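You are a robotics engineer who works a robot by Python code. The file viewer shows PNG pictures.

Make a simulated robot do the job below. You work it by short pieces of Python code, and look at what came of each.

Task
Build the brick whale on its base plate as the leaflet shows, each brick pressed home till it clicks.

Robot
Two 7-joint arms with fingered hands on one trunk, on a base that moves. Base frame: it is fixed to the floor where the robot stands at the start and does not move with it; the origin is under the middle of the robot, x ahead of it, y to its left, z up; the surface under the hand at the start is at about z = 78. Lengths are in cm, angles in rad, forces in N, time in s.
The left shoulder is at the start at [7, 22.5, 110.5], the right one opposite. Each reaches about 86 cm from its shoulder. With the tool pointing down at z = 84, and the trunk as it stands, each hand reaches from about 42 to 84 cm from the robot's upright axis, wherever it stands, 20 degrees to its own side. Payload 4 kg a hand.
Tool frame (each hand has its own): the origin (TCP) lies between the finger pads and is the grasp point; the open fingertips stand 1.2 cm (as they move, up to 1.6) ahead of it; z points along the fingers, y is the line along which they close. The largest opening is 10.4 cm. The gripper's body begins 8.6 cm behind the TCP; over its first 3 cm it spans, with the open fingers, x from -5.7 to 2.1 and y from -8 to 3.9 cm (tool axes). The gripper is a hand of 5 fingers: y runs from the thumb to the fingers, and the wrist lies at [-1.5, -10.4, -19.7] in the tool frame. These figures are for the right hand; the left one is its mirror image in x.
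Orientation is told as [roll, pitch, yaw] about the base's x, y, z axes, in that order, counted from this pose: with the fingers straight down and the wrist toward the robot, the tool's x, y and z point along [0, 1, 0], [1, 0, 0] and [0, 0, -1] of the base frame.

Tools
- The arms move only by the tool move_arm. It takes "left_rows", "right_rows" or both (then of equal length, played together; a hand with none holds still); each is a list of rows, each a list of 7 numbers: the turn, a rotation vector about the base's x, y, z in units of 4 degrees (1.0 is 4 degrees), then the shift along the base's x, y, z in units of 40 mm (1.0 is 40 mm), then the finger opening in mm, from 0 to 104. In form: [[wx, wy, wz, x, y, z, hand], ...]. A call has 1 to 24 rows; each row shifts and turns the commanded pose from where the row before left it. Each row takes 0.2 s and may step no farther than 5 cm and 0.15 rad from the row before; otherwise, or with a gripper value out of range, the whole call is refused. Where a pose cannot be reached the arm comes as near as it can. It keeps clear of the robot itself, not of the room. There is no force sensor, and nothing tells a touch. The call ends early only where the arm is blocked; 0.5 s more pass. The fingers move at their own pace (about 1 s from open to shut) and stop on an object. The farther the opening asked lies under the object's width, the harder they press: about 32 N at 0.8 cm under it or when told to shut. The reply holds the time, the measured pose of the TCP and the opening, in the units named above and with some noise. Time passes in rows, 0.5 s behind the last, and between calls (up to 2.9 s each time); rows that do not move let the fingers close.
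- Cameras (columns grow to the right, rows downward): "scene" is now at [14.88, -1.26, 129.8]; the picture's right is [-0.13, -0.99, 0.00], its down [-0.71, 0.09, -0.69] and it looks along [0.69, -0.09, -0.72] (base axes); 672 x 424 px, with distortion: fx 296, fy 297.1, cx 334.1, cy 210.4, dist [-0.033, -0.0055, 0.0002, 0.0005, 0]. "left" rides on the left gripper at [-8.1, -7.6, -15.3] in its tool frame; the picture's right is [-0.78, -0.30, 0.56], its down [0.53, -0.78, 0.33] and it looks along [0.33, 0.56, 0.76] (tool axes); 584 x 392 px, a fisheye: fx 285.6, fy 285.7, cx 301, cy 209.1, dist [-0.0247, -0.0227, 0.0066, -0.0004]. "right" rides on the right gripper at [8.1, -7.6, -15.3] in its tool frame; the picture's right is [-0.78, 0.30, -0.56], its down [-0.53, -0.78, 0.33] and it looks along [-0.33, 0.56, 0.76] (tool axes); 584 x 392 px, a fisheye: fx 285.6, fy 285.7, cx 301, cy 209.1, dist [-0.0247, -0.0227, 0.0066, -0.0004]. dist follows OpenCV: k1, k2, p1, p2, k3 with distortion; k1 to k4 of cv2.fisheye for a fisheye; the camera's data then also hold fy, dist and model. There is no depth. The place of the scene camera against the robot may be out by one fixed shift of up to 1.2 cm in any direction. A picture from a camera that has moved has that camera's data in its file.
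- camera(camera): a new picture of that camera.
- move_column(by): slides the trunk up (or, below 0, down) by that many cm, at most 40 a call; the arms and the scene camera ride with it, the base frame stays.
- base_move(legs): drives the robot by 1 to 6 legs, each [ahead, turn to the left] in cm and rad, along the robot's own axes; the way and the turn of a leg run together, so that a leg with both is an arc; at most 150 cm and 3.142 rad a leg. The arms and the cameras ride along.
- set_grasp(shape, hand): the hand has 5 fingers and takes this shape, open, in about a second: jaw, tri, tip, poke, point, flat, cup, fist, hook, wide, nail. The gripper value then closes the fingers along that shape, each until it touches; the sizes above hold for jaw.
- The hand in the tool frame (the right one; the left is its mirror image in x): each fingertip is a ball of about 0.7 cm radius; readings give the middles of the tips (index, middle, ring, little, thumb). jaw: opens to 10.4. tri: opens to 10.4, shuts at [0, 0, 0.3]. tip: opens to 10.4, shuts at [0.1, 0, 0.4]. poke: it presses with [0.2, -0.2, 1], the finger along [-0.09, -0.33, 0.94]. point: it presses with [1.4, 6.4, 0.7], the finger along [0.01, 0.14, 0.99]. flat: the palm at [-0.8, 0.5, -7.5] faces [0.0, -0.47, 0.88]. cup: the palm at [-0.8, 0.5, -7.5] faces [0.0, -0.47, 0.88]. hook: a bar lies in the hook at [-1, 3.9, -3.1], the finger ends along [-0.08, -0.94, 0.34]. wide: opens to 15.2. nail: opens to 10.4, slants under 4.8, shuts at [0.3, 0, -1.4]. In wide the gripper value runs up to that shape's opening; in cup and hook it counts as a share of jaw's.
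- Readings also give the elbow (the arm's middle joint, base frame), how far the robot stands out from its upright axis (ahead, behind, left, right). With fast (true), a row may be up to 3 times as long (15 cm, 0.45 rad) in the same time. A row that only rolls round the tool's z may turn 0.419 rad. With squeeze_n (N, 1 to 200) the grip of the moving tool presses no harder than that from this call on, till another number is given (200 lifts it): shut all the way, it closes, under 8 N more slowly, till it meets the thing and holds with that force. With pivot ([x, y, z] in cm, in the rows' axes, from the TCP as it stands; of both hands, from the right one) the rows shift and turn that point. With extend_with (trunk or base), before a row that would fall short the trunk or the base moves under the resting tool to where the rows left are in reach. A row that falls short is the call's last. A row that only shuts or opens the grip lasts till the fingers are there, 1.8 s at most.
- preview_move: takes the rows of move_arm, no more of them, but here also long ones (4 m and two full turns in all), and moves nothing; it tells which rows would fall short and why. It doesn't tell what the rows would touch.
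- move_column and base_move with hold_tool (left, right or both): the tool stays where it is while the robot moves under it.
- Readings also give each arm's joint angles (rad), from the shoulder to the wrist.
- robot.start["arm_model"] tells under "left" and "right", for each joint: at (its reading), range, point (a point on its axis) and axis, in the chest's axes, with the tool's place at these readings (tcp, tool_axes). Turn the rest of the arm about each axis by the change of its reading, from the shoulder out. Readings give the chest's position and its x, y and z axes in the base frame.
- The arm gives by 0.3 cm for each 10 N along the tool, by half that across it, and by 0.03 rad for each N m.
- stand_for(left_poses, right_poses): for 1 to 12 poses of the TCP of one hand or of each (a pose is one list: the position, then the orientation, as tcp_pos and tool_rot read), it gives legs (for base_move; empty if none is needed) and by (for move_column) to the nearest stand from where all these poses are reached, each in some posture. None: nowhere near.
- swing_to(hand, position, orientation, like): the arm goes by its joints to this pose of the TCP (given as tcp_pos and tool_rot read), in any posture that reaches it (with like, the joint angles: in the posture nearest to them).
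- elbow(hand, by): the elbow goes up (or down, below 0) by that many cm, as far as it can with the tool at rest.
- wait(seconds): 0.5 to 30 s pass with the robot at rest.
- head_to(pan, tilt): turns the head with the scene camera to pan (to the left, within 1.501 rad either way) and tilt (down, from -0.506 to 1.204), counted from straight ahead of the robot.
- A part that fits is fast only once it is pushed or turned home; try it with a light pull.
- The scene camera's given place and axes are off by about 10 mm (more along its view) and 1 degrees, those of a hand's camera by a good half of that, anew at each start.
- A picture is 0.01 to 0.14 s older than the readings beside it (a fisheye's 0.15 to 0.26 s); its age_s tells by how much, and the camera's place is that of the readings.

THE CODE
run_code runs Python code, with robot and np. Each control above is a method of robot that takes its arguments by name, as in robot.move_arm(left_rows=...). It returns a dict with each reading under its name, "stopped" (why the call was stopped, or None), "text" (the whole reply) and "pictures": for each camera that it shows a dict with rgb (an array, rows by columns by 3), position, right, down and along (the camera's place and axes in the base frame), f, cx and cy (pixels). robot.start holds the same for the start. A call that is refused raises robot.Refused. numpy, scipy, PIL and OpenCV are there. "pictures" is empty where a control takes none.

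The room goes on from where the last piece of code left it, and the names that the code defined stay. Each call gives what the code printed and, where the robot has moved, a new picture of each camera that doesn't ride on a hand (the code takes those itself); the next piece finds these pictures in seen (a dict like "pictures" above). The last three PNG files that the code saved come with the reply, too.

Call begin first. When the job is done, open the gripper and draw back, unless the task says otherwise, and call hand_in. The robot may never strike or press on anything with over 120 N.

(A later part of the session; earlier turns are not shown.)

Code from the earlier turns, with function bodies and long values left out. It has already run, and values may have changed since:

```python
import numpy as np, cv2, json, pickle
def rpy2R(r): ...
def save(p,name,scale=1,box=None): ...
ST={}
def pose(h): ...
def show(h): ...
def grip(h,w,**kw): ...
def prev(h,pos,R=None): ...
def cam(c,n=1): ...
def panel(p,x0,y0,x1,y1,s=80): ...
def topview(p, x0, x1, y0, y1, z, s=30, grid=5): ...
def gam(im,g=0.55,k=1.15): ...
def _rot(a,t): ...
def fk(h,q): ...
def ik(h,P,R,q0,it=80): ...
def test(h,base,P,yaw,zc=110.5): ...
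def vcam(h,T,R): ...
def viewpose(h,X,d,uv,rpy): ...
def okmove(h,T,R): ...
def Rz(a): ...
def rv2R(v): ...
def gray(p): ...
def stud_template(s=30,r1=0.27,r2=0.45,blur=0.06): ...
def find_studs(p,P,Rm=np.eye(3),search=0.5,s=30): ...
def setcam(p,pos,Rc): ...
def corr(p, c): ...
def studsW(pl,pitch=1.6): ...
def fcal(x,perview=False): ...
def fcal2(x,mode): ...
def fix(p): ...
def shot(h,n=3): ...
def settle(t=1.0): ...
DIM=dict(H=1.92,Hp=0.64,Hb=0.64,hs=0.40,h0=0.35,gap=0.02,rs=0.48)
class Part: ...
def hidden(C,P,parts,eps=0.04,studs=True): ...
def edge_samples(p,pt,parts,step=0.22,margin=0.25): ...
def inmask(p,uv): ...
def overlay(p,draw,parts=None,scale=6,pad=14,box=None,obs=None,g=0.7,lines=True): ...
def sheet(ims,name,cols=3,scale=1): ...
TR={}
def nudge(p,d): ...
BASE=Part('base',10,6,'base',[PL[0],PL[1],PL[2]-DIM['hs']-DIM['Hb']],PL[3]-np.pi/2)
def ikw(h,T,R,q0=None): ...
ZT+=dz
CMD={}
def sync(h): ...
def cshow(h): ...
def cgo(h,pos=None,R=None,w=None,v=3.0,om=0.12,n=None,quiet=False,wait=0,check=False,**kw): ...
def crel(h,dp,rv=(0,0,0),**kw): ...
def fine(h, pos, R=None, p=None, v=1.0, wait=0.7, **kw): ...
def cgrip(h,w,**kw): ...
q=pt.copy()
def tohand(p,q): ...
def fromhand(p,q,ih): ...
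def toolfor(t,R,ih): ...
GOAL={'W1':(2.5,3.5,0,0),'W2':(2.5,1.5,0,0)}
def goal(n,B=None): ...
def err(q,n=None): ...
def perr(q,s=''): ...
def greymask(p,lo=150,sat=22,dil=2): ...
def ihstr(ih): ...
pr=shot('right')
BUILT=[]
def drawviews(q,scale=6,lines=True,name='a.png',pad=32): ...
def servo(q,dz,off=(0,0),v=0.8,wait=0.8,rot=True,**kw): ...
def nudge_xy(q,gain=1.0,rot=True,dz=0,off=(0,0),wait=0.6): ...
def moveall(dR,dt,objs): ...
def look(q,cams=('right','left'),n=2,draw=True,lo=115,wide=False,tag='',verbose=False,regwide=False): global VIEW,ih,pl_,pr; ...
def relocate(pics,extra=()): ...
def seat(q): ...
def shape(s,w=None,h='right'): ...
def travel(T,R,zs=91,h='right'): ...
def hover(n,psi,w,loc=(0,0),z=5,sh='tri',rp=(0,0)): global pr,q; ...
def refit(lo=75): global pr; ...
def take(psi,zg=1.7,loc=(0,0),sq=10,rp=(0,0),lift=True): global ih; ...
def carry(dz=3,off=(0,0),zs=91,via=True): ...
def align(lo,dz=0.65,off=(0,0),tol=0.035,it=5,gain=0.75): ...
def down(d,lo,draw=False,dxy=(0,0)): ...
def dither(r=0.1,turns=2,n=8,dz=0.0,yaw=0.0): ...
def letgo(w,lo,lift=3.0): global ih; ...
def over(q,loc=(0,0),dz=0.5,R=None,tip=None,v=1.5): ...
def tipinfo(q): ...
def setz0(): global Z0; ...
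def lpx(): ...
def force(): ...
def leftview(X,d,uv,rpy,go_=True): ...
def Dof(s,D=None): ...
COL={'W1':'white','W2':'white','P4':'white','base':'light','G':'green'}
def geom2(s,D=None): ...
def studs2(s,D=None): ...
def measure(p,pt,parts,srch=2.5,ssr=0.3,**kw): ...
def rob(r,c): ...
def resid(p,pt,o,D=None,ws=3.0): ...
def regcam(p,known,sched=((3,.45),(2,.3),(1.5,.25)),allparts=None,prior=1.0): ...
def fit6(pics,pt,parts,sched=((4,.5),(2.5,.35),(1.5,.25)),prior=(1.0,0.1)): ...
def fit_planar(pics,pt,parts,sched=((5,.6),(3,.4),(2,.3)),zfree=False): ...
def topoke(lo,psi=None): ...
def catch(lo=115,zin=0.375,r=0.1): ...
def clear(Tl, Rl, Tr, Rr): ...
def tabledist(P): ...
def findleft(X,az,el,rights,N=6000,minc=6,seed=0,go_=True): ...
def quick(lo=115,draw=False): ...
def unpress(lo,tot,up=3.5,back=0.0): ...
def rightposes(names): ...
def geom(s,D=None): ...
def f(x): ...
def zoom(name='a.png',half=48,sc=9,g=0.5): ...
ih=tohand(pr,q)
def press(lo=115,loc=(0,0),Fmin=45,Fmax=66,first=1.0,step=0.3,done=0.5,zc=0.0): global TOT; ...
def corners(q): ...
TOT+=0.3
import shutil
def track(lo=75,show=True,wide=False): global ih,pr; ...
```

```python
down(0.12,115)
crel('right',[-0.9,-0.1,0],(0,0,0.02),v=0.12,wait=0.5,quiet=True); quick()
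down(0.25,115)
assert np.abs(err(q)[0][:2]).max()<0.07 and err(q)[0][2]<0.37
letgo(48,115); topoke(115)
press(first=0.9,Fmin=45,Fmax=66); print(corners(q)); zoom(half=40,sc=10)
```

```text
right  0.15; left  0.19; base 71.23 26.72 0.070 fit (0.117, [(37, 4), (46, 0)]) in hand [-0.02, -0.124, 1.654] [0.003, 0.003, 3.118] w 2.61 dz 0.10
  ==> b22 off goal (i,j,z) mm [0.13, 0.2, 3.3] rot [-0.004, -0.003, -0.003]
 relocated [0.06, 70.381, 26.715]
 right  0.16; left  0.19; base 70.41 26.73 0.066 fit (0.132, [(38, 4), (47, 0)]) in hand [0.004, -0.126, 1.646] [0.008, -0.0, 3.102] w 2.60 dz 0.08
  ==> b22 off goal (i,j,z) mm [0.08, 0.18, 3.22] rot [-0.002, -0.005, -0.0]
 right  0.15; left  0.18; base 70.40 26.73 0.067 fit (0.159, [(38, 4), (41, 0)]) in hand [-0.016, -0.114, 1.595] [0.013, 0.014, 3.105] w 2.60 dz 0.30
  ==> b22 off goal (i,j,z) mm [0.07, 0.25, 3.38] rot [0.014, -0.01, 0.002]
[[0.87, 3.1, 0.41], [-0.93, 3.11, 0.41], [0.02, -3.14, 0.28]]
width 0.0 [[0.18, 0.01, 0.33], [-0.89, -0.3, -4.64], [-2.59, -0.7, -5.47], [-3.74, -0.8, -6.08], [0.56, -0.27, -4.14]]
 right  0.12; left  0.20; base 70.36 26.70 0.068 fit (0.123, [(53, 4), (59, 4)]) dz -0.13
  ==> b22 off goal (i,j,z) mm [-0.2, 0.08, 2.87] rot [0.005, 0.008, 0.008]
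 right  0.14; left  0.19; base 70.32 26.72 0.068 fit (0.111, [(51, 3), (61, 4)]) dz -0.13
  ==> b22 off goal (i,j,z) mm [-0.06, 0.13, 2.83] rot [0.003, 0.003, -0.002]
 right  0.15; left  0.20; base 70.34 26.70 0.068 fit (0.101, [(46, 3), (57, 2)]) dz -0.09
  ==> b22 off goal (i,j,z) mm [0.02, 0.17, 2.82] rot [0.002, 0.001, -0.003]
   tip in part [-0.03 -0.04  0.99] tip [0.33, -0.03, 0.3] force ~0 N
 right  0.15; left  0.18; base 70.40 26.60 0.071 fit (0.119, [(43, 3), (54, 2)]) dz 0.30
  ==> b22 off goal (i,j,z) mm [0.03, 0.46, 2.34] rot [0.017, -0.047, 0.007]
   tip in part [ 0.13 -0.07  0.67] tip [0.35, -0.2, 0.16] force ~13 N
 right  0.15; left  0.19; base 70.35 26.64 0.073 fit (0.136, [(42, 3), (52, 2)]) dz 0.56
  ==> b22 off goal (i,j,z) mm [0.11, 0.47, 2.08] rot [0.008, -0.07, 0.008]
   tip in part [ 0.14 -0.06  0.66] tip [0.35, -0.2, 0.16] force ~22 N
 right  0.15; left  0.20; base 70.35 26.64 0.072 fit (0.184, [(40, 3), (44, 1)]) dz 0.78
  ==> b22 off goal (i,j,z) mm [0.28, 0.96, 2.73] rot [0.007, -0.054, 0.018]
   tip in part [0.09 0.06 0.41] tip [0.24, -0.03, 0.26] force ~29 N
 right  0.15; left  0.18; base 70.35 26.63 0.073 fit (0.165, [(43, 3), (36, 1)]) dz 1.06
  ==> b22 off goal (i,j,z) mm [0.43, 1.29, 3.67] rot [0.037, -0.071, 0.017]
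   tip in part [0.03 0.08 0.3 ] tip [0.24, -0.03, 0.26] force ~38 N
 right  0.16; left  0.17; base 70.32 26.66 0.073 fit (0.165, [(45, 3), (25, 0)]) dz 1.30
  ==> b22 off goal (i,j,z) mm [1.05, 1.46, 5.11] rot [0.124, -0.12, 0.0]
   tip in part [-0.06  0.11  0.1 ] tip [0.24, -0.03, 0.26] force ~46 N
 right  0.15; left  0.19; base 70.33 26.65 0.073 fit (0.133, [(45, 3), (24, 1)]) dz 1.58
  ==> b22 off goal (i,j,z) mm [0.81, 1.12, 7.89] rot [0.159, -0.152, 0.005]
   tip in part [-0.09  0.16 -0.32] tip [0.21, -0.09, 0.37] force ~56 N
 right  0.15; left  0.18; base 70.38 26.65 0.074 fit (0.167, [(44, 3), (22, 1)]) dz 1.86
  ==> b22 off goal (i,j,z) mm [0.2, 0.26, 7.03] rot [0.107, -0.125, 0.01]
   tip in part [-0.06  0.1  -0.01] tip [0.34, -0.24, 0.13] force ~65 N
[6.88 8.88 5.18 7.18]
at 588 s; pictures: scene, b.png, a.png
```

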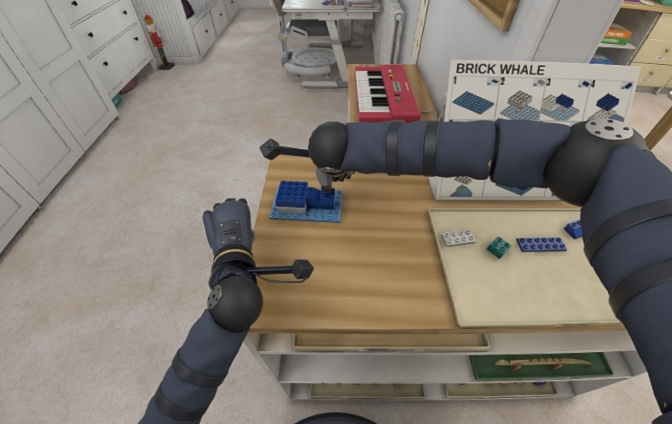

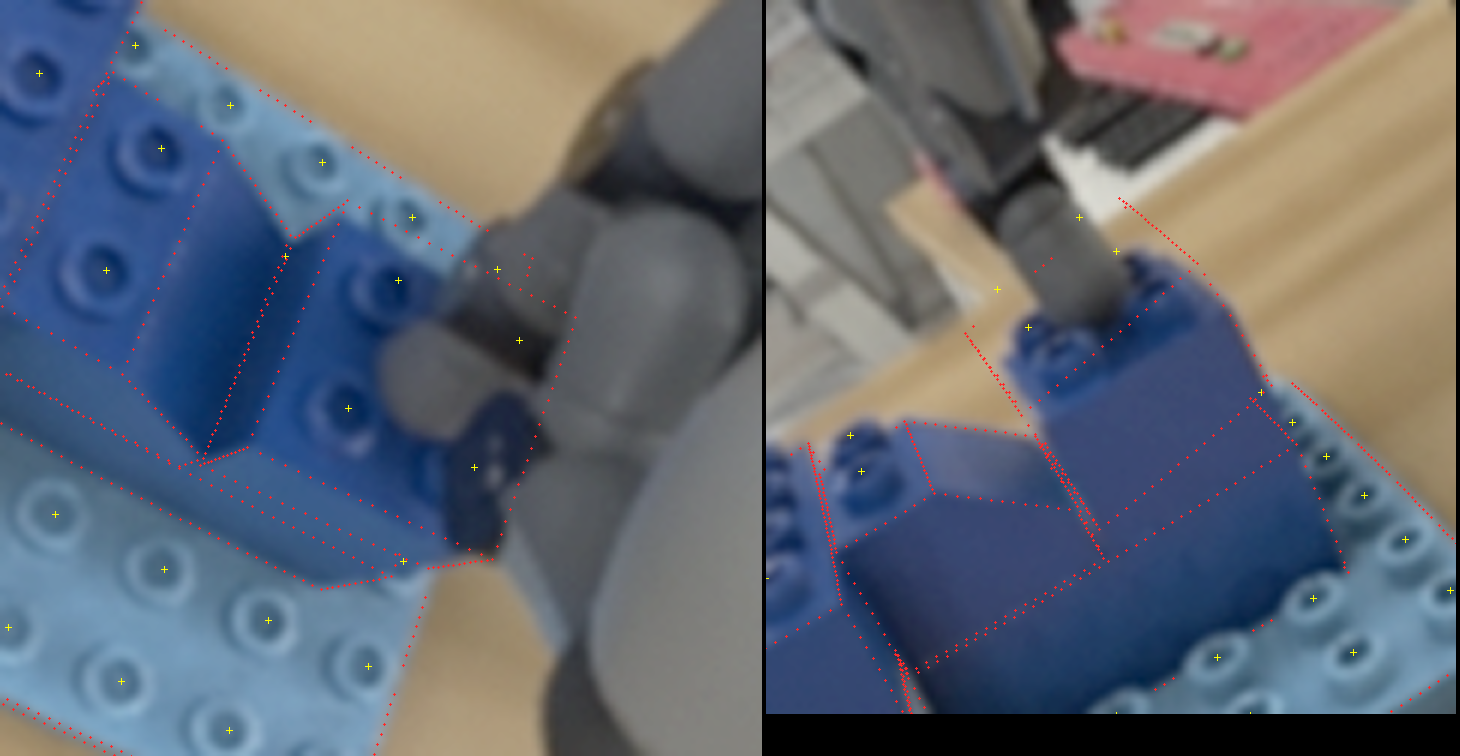

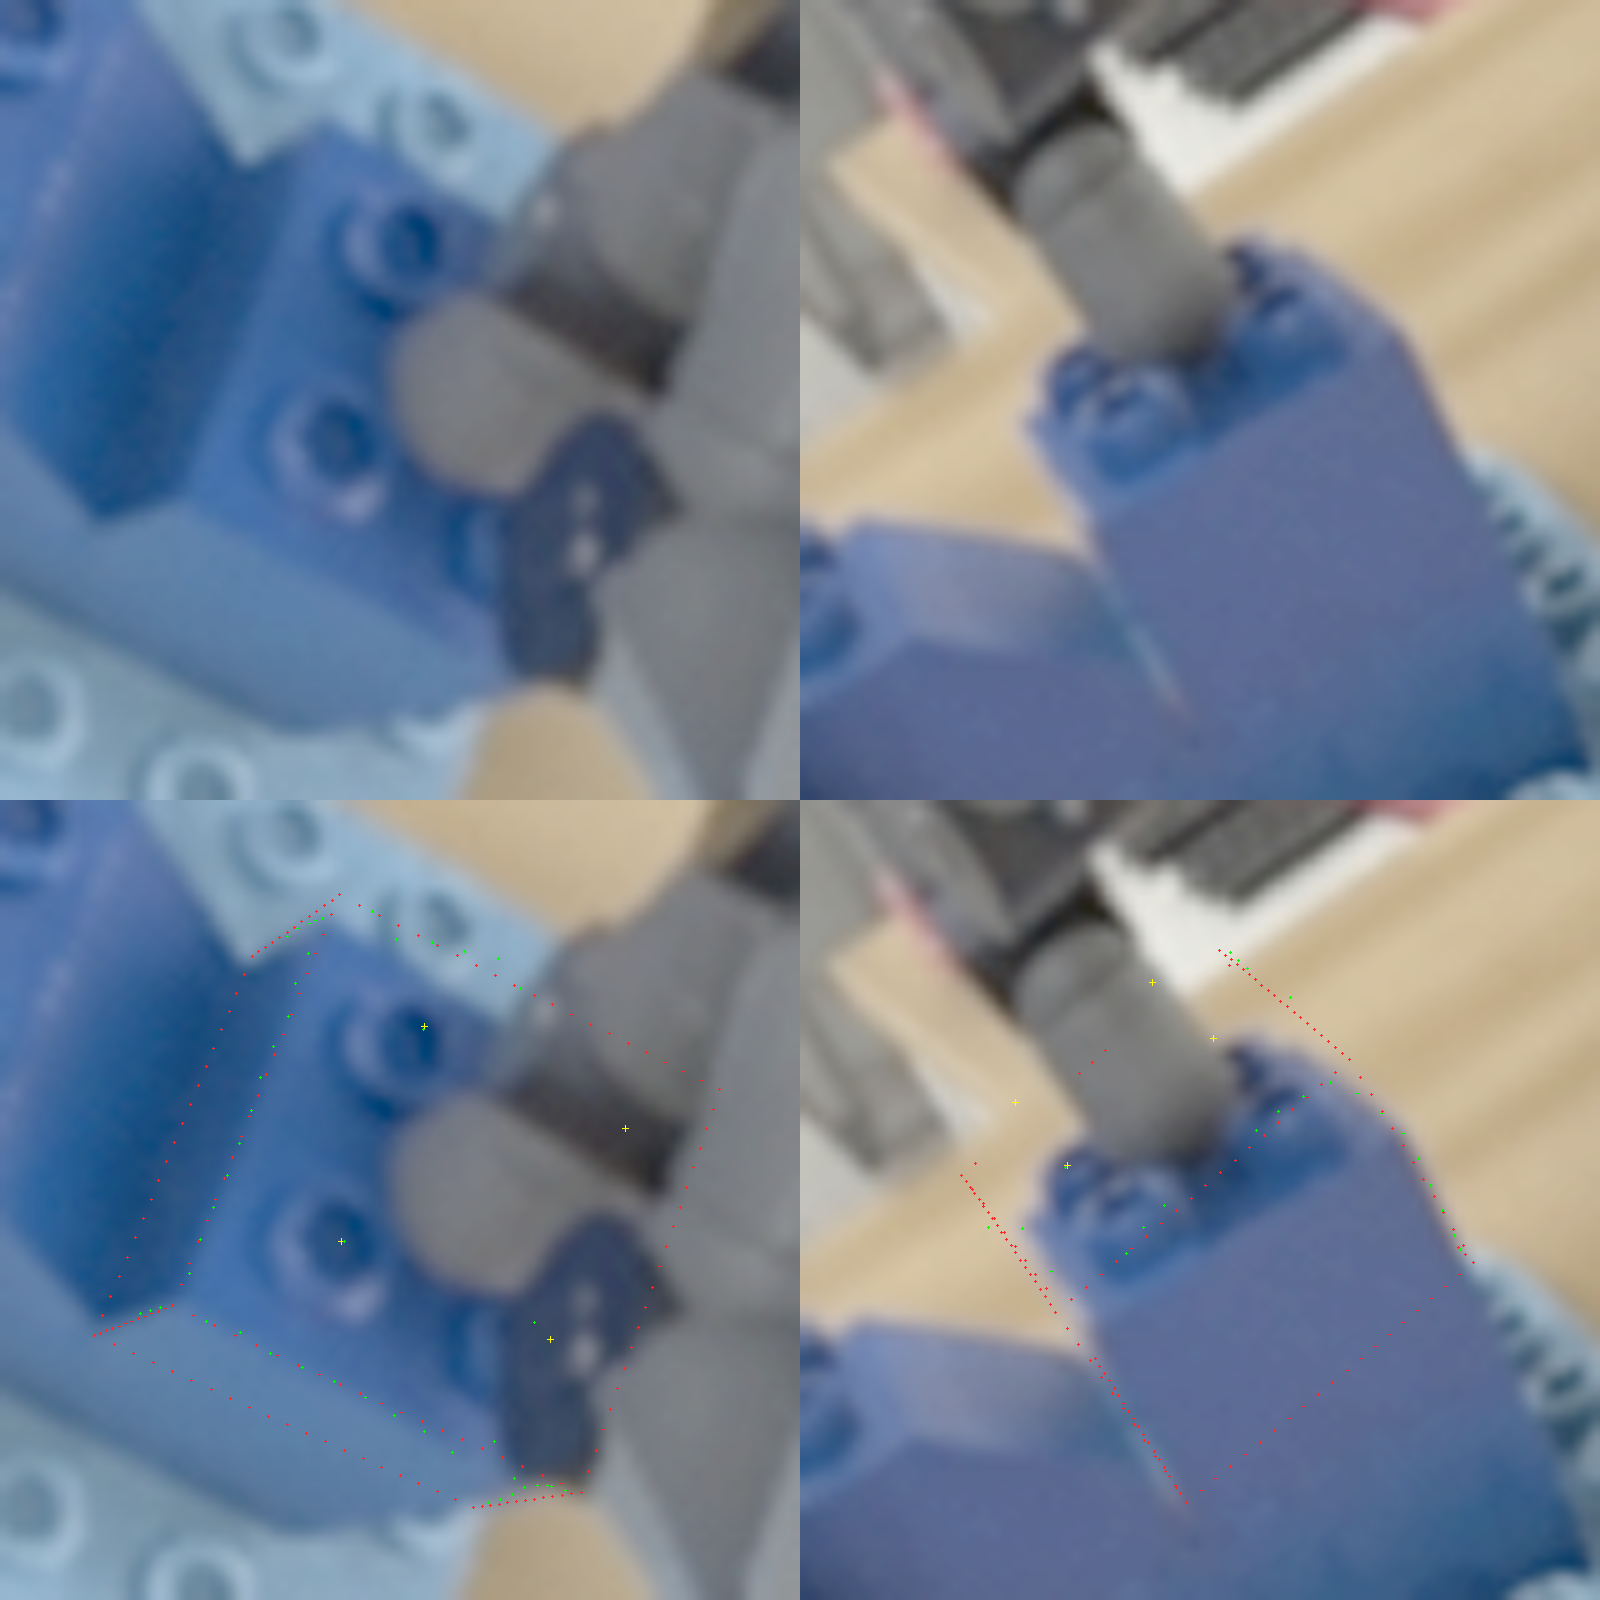

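```python
import inspect
import glob,os,re
fs=sorted(glob.glob('h*.py'),key=lambda s:int(re.findall(r'\d+',s)[0]))
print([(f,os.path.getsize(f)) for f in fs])
def lastsrc(name):
    out=None
    for f in fs:
        s=open(f).read()
        for m in re.finditer(r'^def '+name+r'\(.*?(?=^\S|\Z)',s,flags=re.S|re.M):
            out=(f,m.group(0))
    return out
for n in ['press','letgo','down','align','servo','take','hover','look','seat','goal','corners','force','setz0','err','quick','relocate','toolfor','travel','cgo','crel']:
    r=lastsrc(n); print('#',n, r[0] if r else None); print(r[1] if r else '')
```

```text
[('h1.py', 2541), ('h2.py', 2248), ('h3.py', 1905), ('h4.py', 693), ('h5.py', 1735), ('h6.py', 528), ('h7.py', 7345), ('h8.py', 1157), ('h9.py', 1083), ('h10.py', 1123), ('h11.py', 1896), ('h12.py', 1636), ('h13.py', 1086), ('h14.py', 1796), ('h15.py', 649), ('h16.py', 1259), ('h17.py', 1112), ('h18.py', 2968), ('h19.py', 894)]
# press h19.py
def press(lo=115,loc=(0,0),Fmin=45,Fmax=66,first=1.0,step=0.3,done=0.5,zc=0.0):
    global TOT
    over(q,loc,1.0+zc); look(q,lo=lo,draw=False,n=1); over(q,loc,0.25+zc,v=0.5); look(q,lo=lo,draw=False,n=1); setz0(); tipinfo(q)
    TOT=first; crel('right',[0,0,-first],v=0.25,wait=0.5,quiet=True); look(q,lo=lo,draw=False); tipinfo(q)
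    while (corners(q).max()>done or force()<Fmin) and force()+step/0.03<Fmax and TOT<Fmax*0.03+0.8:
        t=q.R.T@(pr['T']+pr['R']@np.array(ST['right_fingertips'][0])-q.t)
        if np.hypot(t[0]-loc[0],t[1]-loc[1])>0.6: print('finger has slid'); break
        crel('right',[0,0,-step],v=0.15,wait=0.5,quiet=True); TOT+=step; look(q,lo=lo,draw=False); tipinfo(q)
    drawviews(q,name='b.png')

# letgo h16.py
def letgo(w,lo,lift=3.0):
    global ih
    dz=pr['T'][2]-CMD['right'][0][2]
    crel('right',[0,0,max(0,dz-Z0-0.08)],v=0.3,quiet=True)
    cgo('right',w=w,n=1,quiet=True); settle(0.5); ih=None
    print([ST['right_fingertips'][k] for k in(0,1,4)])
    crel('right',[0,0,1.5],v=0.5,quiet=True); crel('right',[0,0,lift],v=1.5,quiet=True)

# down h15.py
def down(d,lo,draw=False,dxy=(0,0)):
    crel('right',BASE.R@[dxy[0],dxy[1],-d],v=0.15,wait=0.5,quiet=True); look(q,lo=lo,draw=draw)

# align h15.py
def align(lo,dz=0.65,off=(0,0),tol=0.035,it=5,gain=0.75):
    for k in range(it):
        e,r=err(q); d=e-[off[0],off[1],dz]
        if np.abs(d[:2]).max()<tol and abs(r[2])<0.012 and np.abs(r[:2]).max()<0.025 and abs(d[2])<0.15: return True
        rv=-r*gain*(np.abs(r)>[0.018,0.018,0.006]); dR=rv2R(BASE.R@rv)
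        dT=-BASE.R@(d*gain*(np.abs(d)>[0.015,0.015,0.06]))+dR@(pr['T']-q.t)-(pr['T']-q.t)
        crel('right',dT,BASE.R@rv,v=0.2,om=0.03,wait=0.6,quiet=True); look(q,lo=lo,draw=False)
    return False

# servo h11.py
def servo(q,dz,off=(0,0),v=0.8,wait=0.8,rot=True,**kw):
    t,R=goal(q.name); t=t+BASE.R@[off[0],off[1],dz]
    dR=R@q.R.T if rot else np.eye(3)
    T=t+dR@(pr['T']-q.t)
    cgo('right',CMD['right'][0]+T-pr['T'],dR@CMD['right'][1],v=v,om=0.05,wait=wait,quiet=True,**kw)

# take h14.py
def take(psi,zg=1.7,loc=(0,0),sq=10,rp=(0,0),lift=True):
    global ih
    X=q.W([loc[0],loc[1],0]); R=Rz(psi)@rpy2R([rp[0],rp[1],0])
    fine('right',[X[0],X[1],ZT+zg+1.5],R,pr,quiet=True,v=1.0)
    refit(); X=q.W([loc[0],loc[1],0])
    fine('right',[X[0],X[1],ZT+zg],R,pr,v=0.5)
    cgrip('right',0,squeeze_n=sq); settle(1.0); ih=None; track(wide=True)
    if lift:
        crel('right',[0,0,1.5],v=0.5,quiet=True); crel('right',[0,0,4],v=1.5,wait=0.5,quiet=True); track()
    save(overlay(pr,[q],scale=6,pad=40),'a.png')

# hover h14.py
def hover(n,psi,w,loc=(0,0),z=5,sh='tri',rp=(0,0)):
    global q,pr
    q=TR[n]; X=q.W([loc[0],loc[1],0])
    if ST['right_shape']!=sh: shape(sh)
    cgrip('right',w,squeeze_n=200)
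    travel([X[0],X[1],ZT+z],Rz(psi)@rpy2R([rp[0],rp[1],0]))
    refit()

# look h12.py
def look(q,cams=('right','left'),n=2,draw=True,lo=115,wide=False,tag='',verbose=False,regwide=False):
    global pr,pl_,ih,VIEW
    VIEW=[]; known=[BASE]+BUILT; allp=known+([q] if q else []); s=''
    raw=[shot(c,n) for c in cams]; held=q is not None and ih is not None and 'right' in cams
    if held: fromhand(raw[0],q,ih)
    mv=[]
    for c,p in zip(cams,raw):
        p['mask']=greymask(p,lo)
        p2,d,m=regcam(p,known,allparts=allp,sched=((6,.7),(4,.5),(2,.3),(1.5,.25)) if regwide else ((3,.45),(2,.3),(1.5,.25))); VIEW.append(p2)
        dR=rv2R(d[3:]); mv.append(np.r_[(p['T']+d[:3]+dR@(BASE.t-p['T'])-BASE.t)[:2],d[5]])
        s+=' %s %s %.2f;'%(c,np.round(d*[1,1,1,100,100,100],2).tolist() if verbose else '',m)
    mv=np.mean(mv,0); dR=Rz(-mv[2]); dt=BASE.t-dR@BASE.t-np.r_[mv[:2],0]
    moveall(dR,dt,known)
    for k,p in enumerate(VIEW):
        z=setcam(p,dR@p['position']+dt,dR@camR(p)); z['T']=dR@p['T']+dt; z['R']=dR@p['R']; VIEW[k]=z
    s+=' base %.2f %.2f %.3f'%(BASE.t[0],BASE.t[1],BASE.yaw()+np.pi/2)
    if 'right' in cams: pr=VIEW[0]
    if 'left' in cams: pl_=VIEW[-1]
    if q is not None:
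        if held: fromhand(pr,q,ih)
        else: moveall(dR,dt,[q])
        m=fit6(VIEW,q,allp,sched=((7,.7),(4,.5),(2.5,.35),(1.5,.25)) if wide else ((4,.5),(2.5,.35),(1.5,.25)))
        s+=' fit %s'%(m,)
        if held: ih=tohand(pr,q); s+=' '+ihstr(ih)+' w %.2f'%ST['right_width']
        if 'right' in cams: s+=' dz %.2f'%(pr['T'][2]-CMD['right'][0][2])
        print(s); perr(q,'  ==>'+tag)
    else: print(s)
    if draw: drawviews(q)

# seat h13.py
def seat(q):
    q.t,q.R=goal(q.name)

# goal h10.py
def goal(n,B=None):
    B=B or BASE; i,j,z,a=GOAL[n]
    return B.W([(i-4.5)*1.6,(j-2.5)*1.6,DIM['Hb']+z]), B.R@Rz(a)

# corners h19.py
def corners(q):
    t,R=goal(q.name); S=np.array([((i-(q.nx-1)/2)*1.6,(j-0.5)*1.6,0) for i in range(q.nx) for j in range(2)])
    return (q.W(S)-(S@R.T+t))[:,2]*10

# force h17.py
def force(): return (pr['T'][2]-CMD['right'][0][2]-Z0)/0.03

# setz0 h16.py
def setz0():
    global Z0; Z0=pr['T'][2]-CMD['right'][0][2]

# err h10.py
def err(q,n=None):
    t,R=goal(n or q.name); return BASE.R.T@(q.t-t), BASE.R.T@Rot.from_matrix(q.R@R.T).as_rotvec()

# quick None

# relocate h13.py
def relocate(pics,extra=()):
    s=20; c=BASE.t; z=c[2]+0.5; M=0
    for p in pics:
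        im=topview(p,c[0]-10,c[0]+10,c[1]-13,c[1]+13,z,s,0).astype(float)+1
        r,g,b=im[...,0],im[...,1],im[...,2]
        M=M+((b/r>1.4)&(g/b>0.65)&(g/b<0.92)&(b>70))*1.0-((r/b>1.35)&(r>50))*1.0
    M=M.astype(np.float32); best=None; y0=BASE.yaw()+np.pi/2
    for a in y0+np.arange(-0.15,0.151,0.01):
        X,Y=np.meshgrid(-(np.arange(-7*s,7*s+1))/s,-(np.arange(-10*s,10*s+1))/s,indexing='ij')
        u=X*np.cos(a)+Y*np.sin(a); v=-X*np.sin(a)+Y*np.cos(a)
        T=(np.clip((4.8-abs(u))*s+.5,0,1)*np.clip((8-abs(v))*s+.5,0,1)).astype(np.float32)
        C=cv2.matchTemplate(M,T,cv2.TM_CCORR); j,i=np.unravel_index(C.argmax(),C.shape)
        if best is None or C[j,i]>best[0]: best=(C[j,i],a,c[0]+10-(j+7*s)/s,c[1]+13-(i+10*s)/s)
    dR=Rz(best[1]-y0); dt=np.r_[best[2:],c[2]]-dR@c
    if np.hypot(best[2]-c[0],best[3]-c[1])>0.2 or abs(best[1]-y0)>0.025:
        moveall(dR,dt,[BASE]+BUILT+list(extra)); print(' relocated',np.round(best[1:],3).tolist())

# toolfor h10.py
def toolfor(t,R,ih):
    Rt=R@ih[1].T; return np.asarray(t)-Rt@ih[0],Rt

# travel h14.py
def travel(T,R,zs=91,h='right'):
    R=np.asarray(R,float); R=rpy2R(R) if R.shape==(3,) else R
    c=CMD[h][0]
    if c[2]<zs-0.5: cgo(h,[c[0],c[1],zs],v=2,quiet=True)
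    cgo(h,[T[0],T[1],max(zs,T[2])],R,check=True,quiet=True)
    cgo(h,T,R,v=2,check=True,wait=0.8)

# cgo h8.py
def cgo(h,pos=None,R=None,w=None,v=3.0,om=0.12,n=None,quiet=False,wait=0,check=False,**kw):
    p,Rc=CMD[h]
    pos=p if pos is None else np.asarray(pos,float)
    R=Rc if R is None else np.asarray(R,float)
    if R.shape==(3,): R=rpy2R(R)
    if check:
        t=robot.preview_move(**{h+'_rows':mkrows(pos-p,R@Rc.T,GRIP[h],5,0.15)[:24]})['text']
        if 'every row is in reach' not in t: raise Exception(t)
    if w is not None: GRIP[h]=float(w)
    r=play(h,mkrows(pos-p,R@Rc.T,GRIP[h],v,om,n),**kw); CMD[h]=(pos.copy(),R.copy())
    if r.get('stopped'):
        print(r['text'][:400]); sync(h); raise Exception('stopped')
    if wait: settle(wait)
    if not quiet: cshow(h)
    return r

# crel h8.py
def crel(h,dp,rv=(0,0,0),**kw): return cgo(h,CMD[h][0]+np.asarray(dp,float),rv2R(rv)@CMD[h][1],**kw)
at 588 s; pictures: none, as the robot has not moved
```

```python
print(q.name,TOT,ih)
seat(q); unpress(115,TOT,back=0.6); zoom('a.png')
```

```text
b22 2.6999999999999997 None
 relocated [0.104, 70.876, 26.552]
 right  0.13; left  0.18; base 70.85 26.57 0.108 fit (0.113, [(52, 4), (42, 4)]) dz -0.13
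  ==> b22 off goal (i,j,z) mm [-0.24, 0.06, -0.13] rot [0.003, 0.006, 0.003]
stud heights mm [-0.05 -0.15 -0.11 -0.2 ]
at 591 s; pictures: scene, a.png
```

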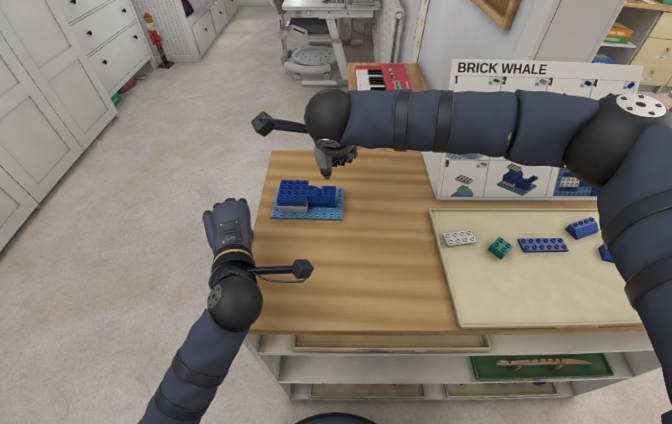

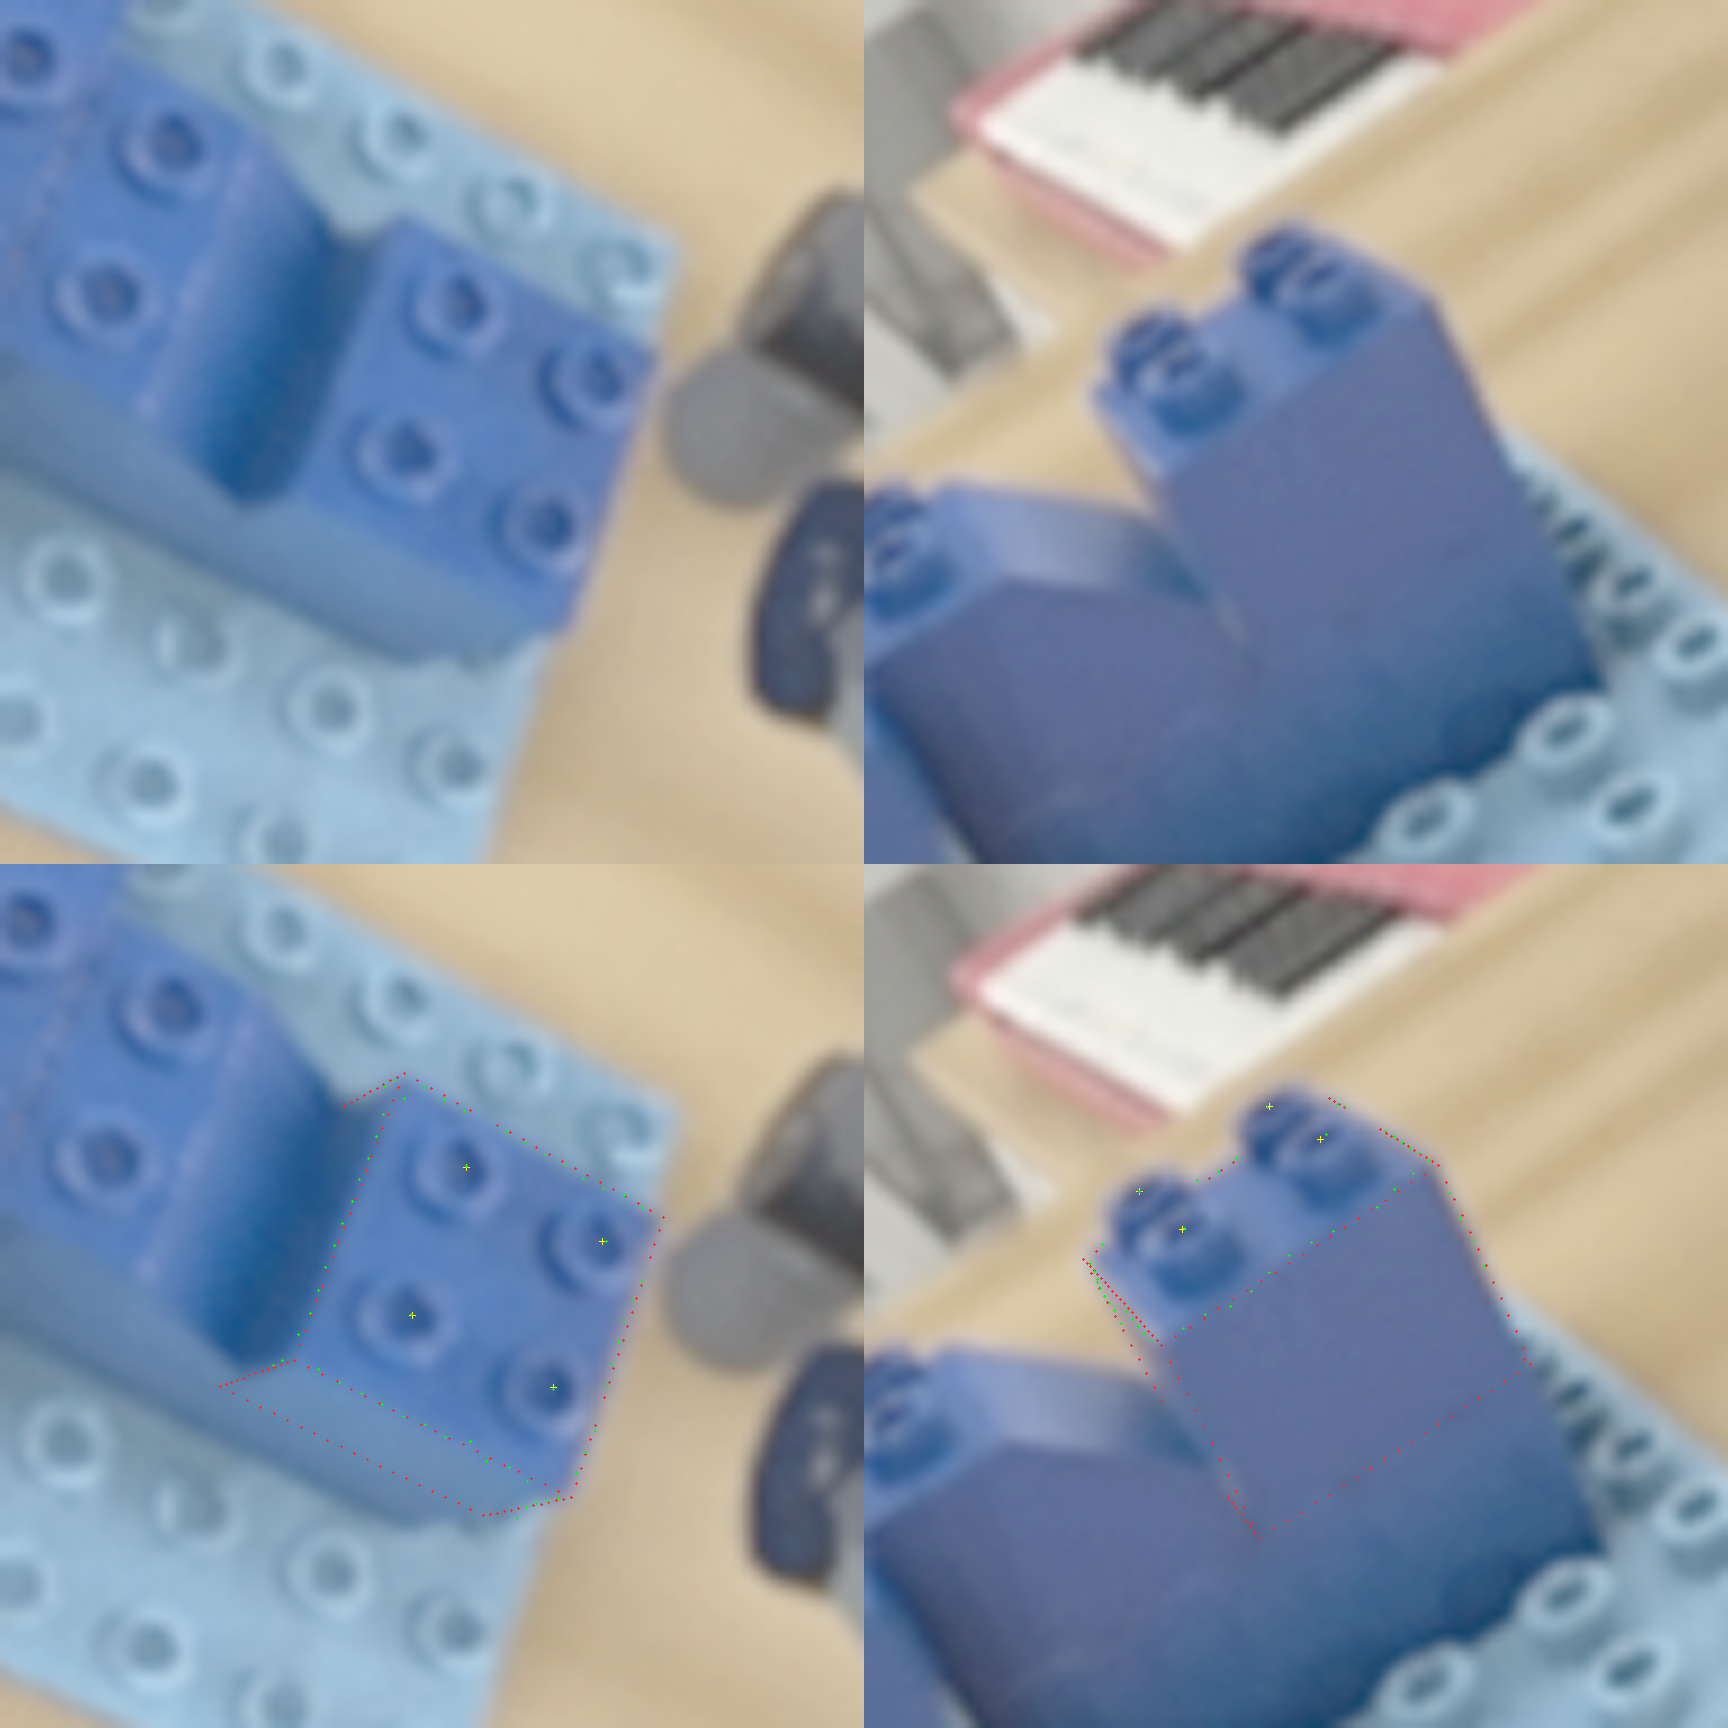

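```python
seat(q); BUILT.append(q)
for n in ['refit','track','fine','clear','findleft','rightposes','shape','cgrip','over','tipinfo','fit6','greymask']:
    r=lastsrc(n); print('#',n, r[0] if r else None); print(r[1] if r else '')
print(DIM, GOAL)
print({k:(v.t.round(2),round(v.yaw(),3)) for k,v in TR.items()})
t,R=goal('P6'); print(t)
psi=BASE.yaw()+np.pi/2
Tl,Rl=CMD['left']
for dz in (0.7,3,8):
    print(clear(Tl,Rl,t+[0,0.55,dz+0.4],Rz(psi)@rpy2R([0,0,0])))
```

```text
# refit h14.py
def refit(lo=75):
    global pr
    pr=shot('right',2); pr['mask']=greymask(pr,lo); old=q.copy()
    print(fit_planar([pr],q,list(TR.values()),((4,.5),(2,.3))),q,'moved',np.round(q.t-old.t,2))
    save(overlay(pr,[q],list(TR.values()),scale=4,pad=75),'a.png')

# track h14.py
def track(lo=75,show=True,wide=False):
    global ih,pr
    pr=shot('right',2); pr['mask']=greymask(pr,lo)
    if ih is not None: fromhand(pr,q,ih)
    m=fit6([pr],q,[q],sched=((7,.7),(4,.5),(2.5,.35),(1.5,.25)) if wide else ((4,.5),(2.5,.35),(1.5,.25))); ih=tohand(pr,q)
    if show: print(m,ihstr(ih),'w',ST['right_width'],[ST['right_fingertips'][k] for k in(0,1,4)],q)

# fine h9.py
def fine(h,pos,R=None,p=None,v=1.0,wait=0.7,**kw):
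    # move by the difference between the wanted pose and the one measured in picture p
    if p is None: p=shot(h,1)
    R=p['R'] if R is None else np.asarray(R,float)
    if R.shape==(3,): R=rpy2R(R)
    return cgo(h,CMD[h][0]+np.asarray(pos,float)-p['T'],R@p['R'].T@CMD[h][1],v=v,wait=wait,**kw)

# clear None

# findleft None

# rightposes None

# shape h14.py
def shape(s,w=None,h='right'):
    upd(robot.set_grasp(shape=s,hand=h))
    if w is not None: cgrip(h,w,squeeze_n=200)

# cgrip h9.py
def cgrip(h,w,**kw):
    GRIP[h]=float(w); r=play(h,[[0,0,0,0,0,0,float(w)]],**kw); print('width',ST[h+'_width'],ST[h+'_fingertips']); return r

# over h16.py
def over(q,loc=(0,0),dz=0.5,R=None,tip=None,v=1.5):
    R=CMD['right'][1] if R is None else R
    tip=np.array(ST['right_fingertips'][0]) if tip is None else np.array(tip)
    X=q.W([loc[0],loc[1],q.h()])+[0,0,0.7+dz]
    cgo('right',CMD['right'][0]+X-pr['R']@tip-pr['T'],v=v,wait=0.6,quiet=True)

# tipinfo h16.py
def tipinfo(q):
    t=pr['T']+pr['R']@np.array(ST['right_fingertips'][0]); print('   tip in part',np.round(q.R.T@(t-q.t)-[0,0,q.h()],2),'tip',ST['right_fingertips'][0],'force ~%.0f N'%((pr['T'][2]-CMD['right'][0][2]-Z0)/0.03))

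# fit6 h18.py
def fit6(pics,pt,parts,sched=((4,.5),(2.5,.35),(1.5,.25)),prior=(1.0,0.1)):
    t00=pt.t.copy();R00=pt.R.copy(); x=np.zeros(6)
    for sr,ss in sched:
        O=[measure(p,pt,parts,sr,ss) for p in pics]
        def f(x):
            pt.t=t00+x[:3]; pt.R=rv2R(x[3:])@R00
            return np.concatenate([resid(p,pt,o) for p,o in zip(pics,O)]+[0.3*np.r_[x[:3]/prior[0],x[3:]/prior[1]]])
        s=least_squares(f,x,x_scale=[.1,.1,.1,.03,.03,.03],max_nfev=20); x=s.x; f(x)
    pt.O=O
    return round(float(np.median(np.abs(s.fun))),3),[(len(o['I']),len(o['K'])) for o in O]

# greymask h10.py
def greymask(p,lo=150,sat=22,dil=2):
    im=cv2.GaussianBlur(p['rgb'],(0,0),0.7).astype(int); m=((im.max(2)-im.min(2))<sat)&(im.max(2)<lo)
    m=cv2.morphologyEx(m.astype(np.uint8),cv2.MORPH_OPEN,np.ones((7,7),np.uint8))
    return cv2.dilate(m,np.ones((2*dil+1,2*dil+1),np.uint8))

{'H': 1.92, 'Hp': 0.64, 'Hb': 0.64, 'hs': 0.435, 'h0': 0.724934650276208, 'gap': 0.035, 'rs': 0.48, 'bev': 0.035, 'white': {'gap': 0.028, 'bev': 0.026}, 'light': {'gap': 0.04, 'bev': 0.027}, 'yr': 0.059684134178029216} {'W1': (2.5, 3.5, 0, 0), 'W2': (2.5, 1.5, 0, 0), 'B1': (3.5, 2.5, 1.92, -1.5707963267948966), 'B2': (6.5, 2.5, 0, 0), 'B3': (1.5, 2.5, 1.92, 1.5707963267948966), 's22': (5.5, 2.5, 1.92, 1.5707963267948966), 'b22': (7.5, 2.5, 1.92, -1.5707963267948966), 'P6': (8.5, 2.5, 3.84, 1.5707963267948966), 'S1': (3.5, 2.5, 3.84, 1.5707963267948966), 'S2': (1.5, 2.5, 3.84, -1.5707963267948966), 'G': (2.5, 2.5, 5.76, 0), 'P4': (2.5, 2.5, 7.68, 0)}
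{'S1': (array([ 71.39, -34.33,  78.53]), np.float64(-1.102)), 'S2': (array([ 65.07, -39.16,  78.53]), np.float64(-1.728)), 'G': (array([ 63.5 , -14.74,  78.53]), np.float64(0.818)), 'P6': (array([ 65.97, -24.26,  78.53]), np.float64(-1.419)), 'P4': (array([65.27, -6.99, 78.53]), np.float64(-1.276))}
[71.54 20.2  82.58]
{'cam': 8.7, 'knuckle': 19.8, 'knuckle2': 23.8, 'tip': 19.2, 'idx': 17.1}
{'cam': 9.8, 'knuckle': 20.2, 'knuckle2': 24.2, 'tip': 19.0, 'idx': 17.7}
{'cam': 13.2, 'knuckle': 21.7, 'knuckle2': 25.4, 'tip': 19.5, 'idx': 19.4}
at 591 s; pictures: none, as the robot has not moved
```

```python
crel('right',[-4,-8,4],quiet=True)
q=TR['P6']; psi=q.yaw()+np.pi
print(psi, q.R.round(2))
# tool x at psi : Rz(psi)@[0,1,0]
tx=Rz(psi)@np.array([0,1,0]); print('tool x in part',q.R.T@tx)
ly=0.55*np.sign((q.R.T@tx)[1])
hover('P6',psi,104,loc=(0,ly),z=4,sh='tri')
print(ST['right_width'],ST['right_fingertips'])
```

```text
1.7225615573101194 [[ 0.15  0.99  0.  ]
 [-0.99  0.15  0.  ]
 [ 0.    0.    1.  ]]
tool x in part [-0. -1.  0.]
width 10.3 [[0.87, 5.43, 0.41], [-0.85, 5.93, 0.44], [-2.59, -0.7, -5.47], [-3.74, -0.8, -6.08], [0.04, -6.07, 0.1]]
right at [ 65.82 -24.14  82.51] [0.006, 0.002, 1.728] | off cmd [ 0.39  0.2  -0.02] [-0.003, 0.006, 0.005] w 10.3 q [1.4, 1.2, -1.6, 1.2, 2.2, -1.4, -1.7]
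(0.104, 135) P6 t=[66.042 -24.276 78.534] rpy=[0.000 0.000 -1.420] moved [ 0.07 -0.02  0.  ]
10.3 [[0.87, 5.43, 0.41], [-0.85, 5.93, 0.44], [-2.59, -0.7, -5.47], [-3.74, -0.8, -6.08], [-0.04, -6.01, 0.22]]
at 599 s; pictures: scene, a.png
```

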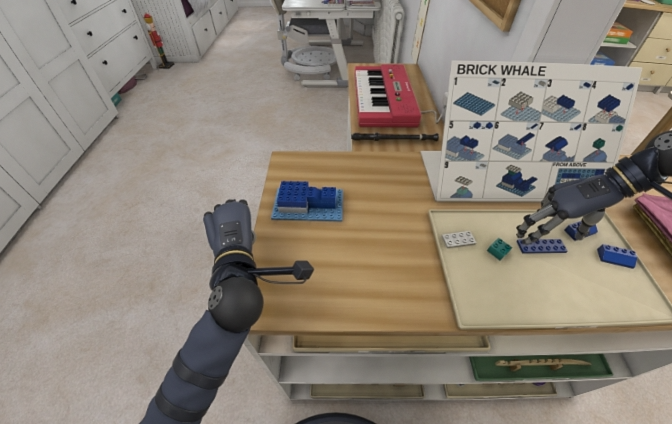

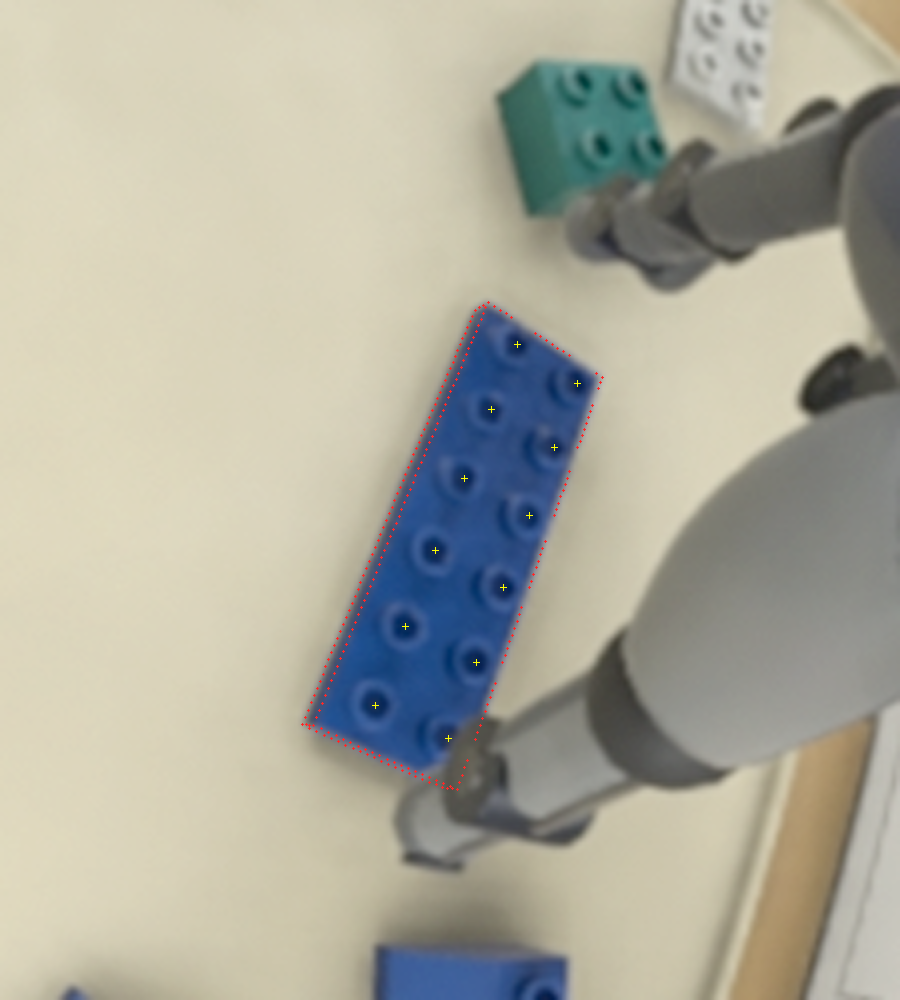

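```python
loc=(-0.31,-0.35); rp=(0,-0.024); R=Rz(psi)@rpy2R([rp[0],rp[1],0])
X=q.W([loc[0],loc[1],0]); fine('right',[X[0],X[1],ZT+2.2],R,pr,quiet=True,v=1.0); refit()
def tips(idx=(0,1,4)):
    return np.array([q.R.T@(pr['T']+pr['R']@np.array(ST['right_fingertips'][k])-q.t) for k in idx]).round(2)
print(tips())
X=q.W([loc[0],loc[1],0]); fine('right',[X[0],X[1],ZT+1.5],R,pr,quiet=True,v=0.5); refit(); print(tips(), pr['T'][2]-CMD['right'][0][2])
X=q.W([loc[0],loc[1],0]); fine('right',[X[0],X[1],ZT+1.08],R,pr,quiet=True,v=0.3); refit(); print(tips(), pr['T'][2]-CMD['right'][0][2])
```

```text
(0.165, 145) P6 t=[65.984 -24.266 78.534] rpy=[0.000 0.000 -1.422] moved [-0.06  0.01  0.  ]
[[-5.76 -1.29  1.9 ]
 [-6.26  0.43  1.88]
 [ 5.68 -0.4   1.85]]
(0.222, 147) P6 t=[65.945 -24.258 78.534] rpy=[0.000 0.000 -1.422] moved [-0.04  0.01  0.  ]
[[-5.76 -1.27  1.12]
 [-6.27  0.44  1.09]
 [ 5.67 -0.27  0.95]] -0.16673038837846832
(0.217, 137) P6 t=[66.012 -24.213 78.534] rpy=[0.000 0.000 -1.419] moved [0.07 0.05 0.  ]
[[-5.73 -1.19  0.85]
 [-6.23  0.53  0.84]
 [ 5.71 -0.31  0.79]] -0.10229886935803734
at 604 s; pictures: scene, a.png
```

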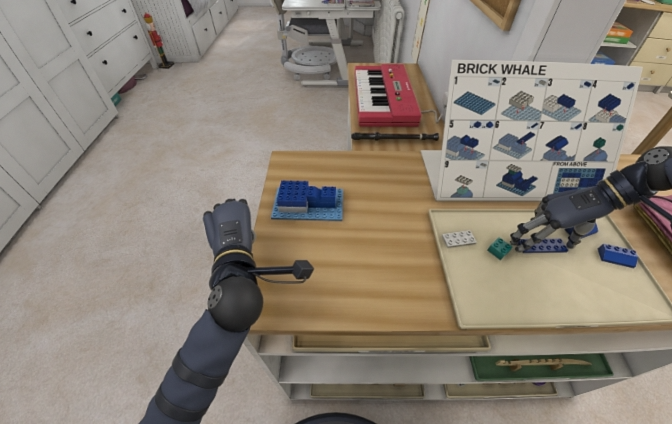

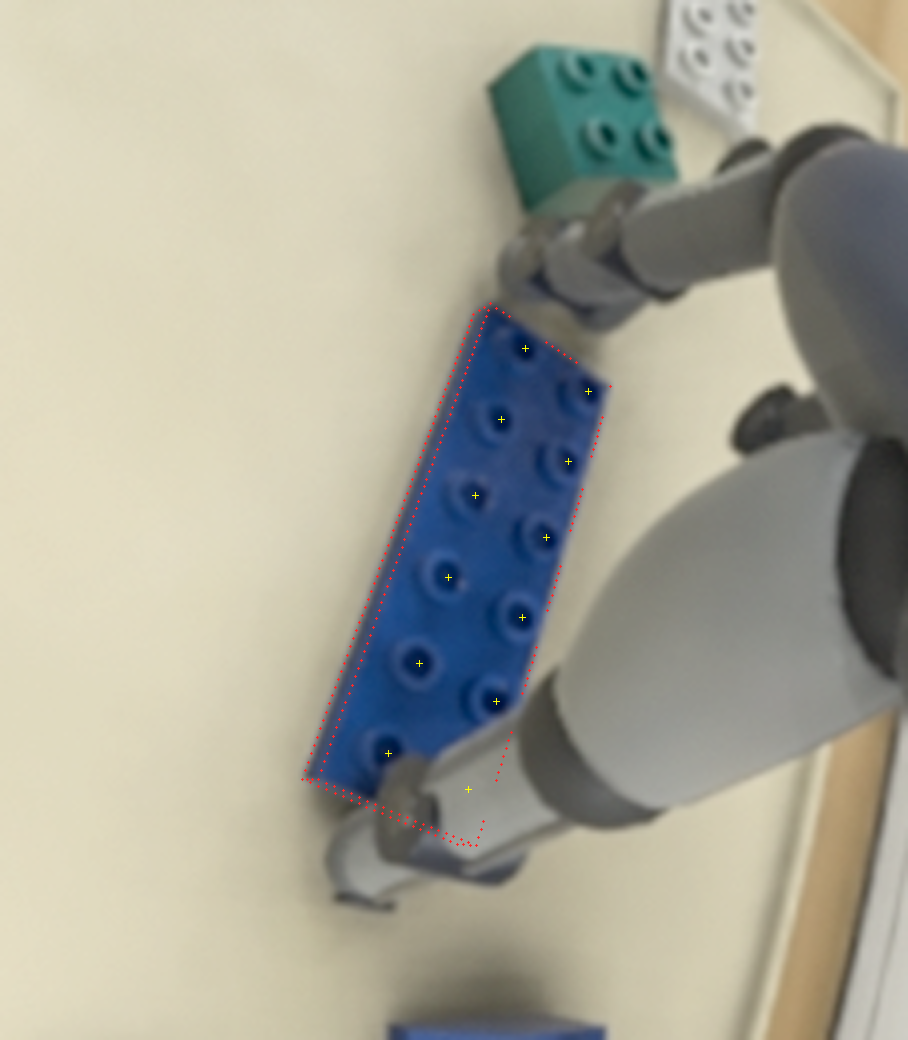

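```python
crel('right',[0,0,-0.1],v=0.2,wait=0.6,quiet=True); refit(); print(tips(), pr['T'][2]-CMD['right'][0][2])
cgrip('right',0,squeeze_n=10); settle(1.0); ih=None; track(wide=True); print(tips())
crel('right',[0,0,1.0],v=0.4,wait=0.5,quiet=True); track(); print(tips())
save(overlay(pr,[q],scale=6,pad=40),'a.png')
```

```text
(0.232, 134) P6 t=[65.966 -24.263 78.534] rpy=[0.000 0.000 -1.422] moved [-0.05 -0.05  0.  ]
[[-5.73 -1.18  0.7 ]
 [-6.23  0.54  0.69]
 [ 5.71 -0.28  0.66]] -0.14408902247042477
width 9.33 [[0.93, 5.62, 0.39], [-0.87, 5.21, 0.38], [-2.59, -0.7, -5.47], [-3.74, -0.8, -6.08], [-0.03, -5.55, 0.38]]
(0.254, [(104, 11)]) in hand [-0.313, -0.045, 1.238] [0.011, -0.033, 3.131] w 9.42 [[0.78, 5.11, 0.5], [-0.93, 4.98, 0.43], [0.01, -5.3, 0.5]] P6 t=[65.903 -24.045 78.553] rpy=[0.016 -0.008 -1.432]
[[-5.12 -1.13  0.92]
 [-5.    0.58  0.96]
 [ 5.28 -0.26  0.57]]
(0.101, [(83, 10)]) in hand [-0.311, 0.034, 1.372] [0.05, -0.076, 3.017] w 8.42 [[0.85, 4.17, 0.68], [-0.89, 4.58, 0.43], [0.02, -3.93, 0.4]] P6 t=[65.836 -24.022 79.146] rpy=[0.053 -0.054 -1.547]
[[-3.9  -1.61  1.07]
 [-4.5   0.07  1.29]
 [ 4.04  0.2   0.66]]
at 608 s; pictures: scene, a.png
```

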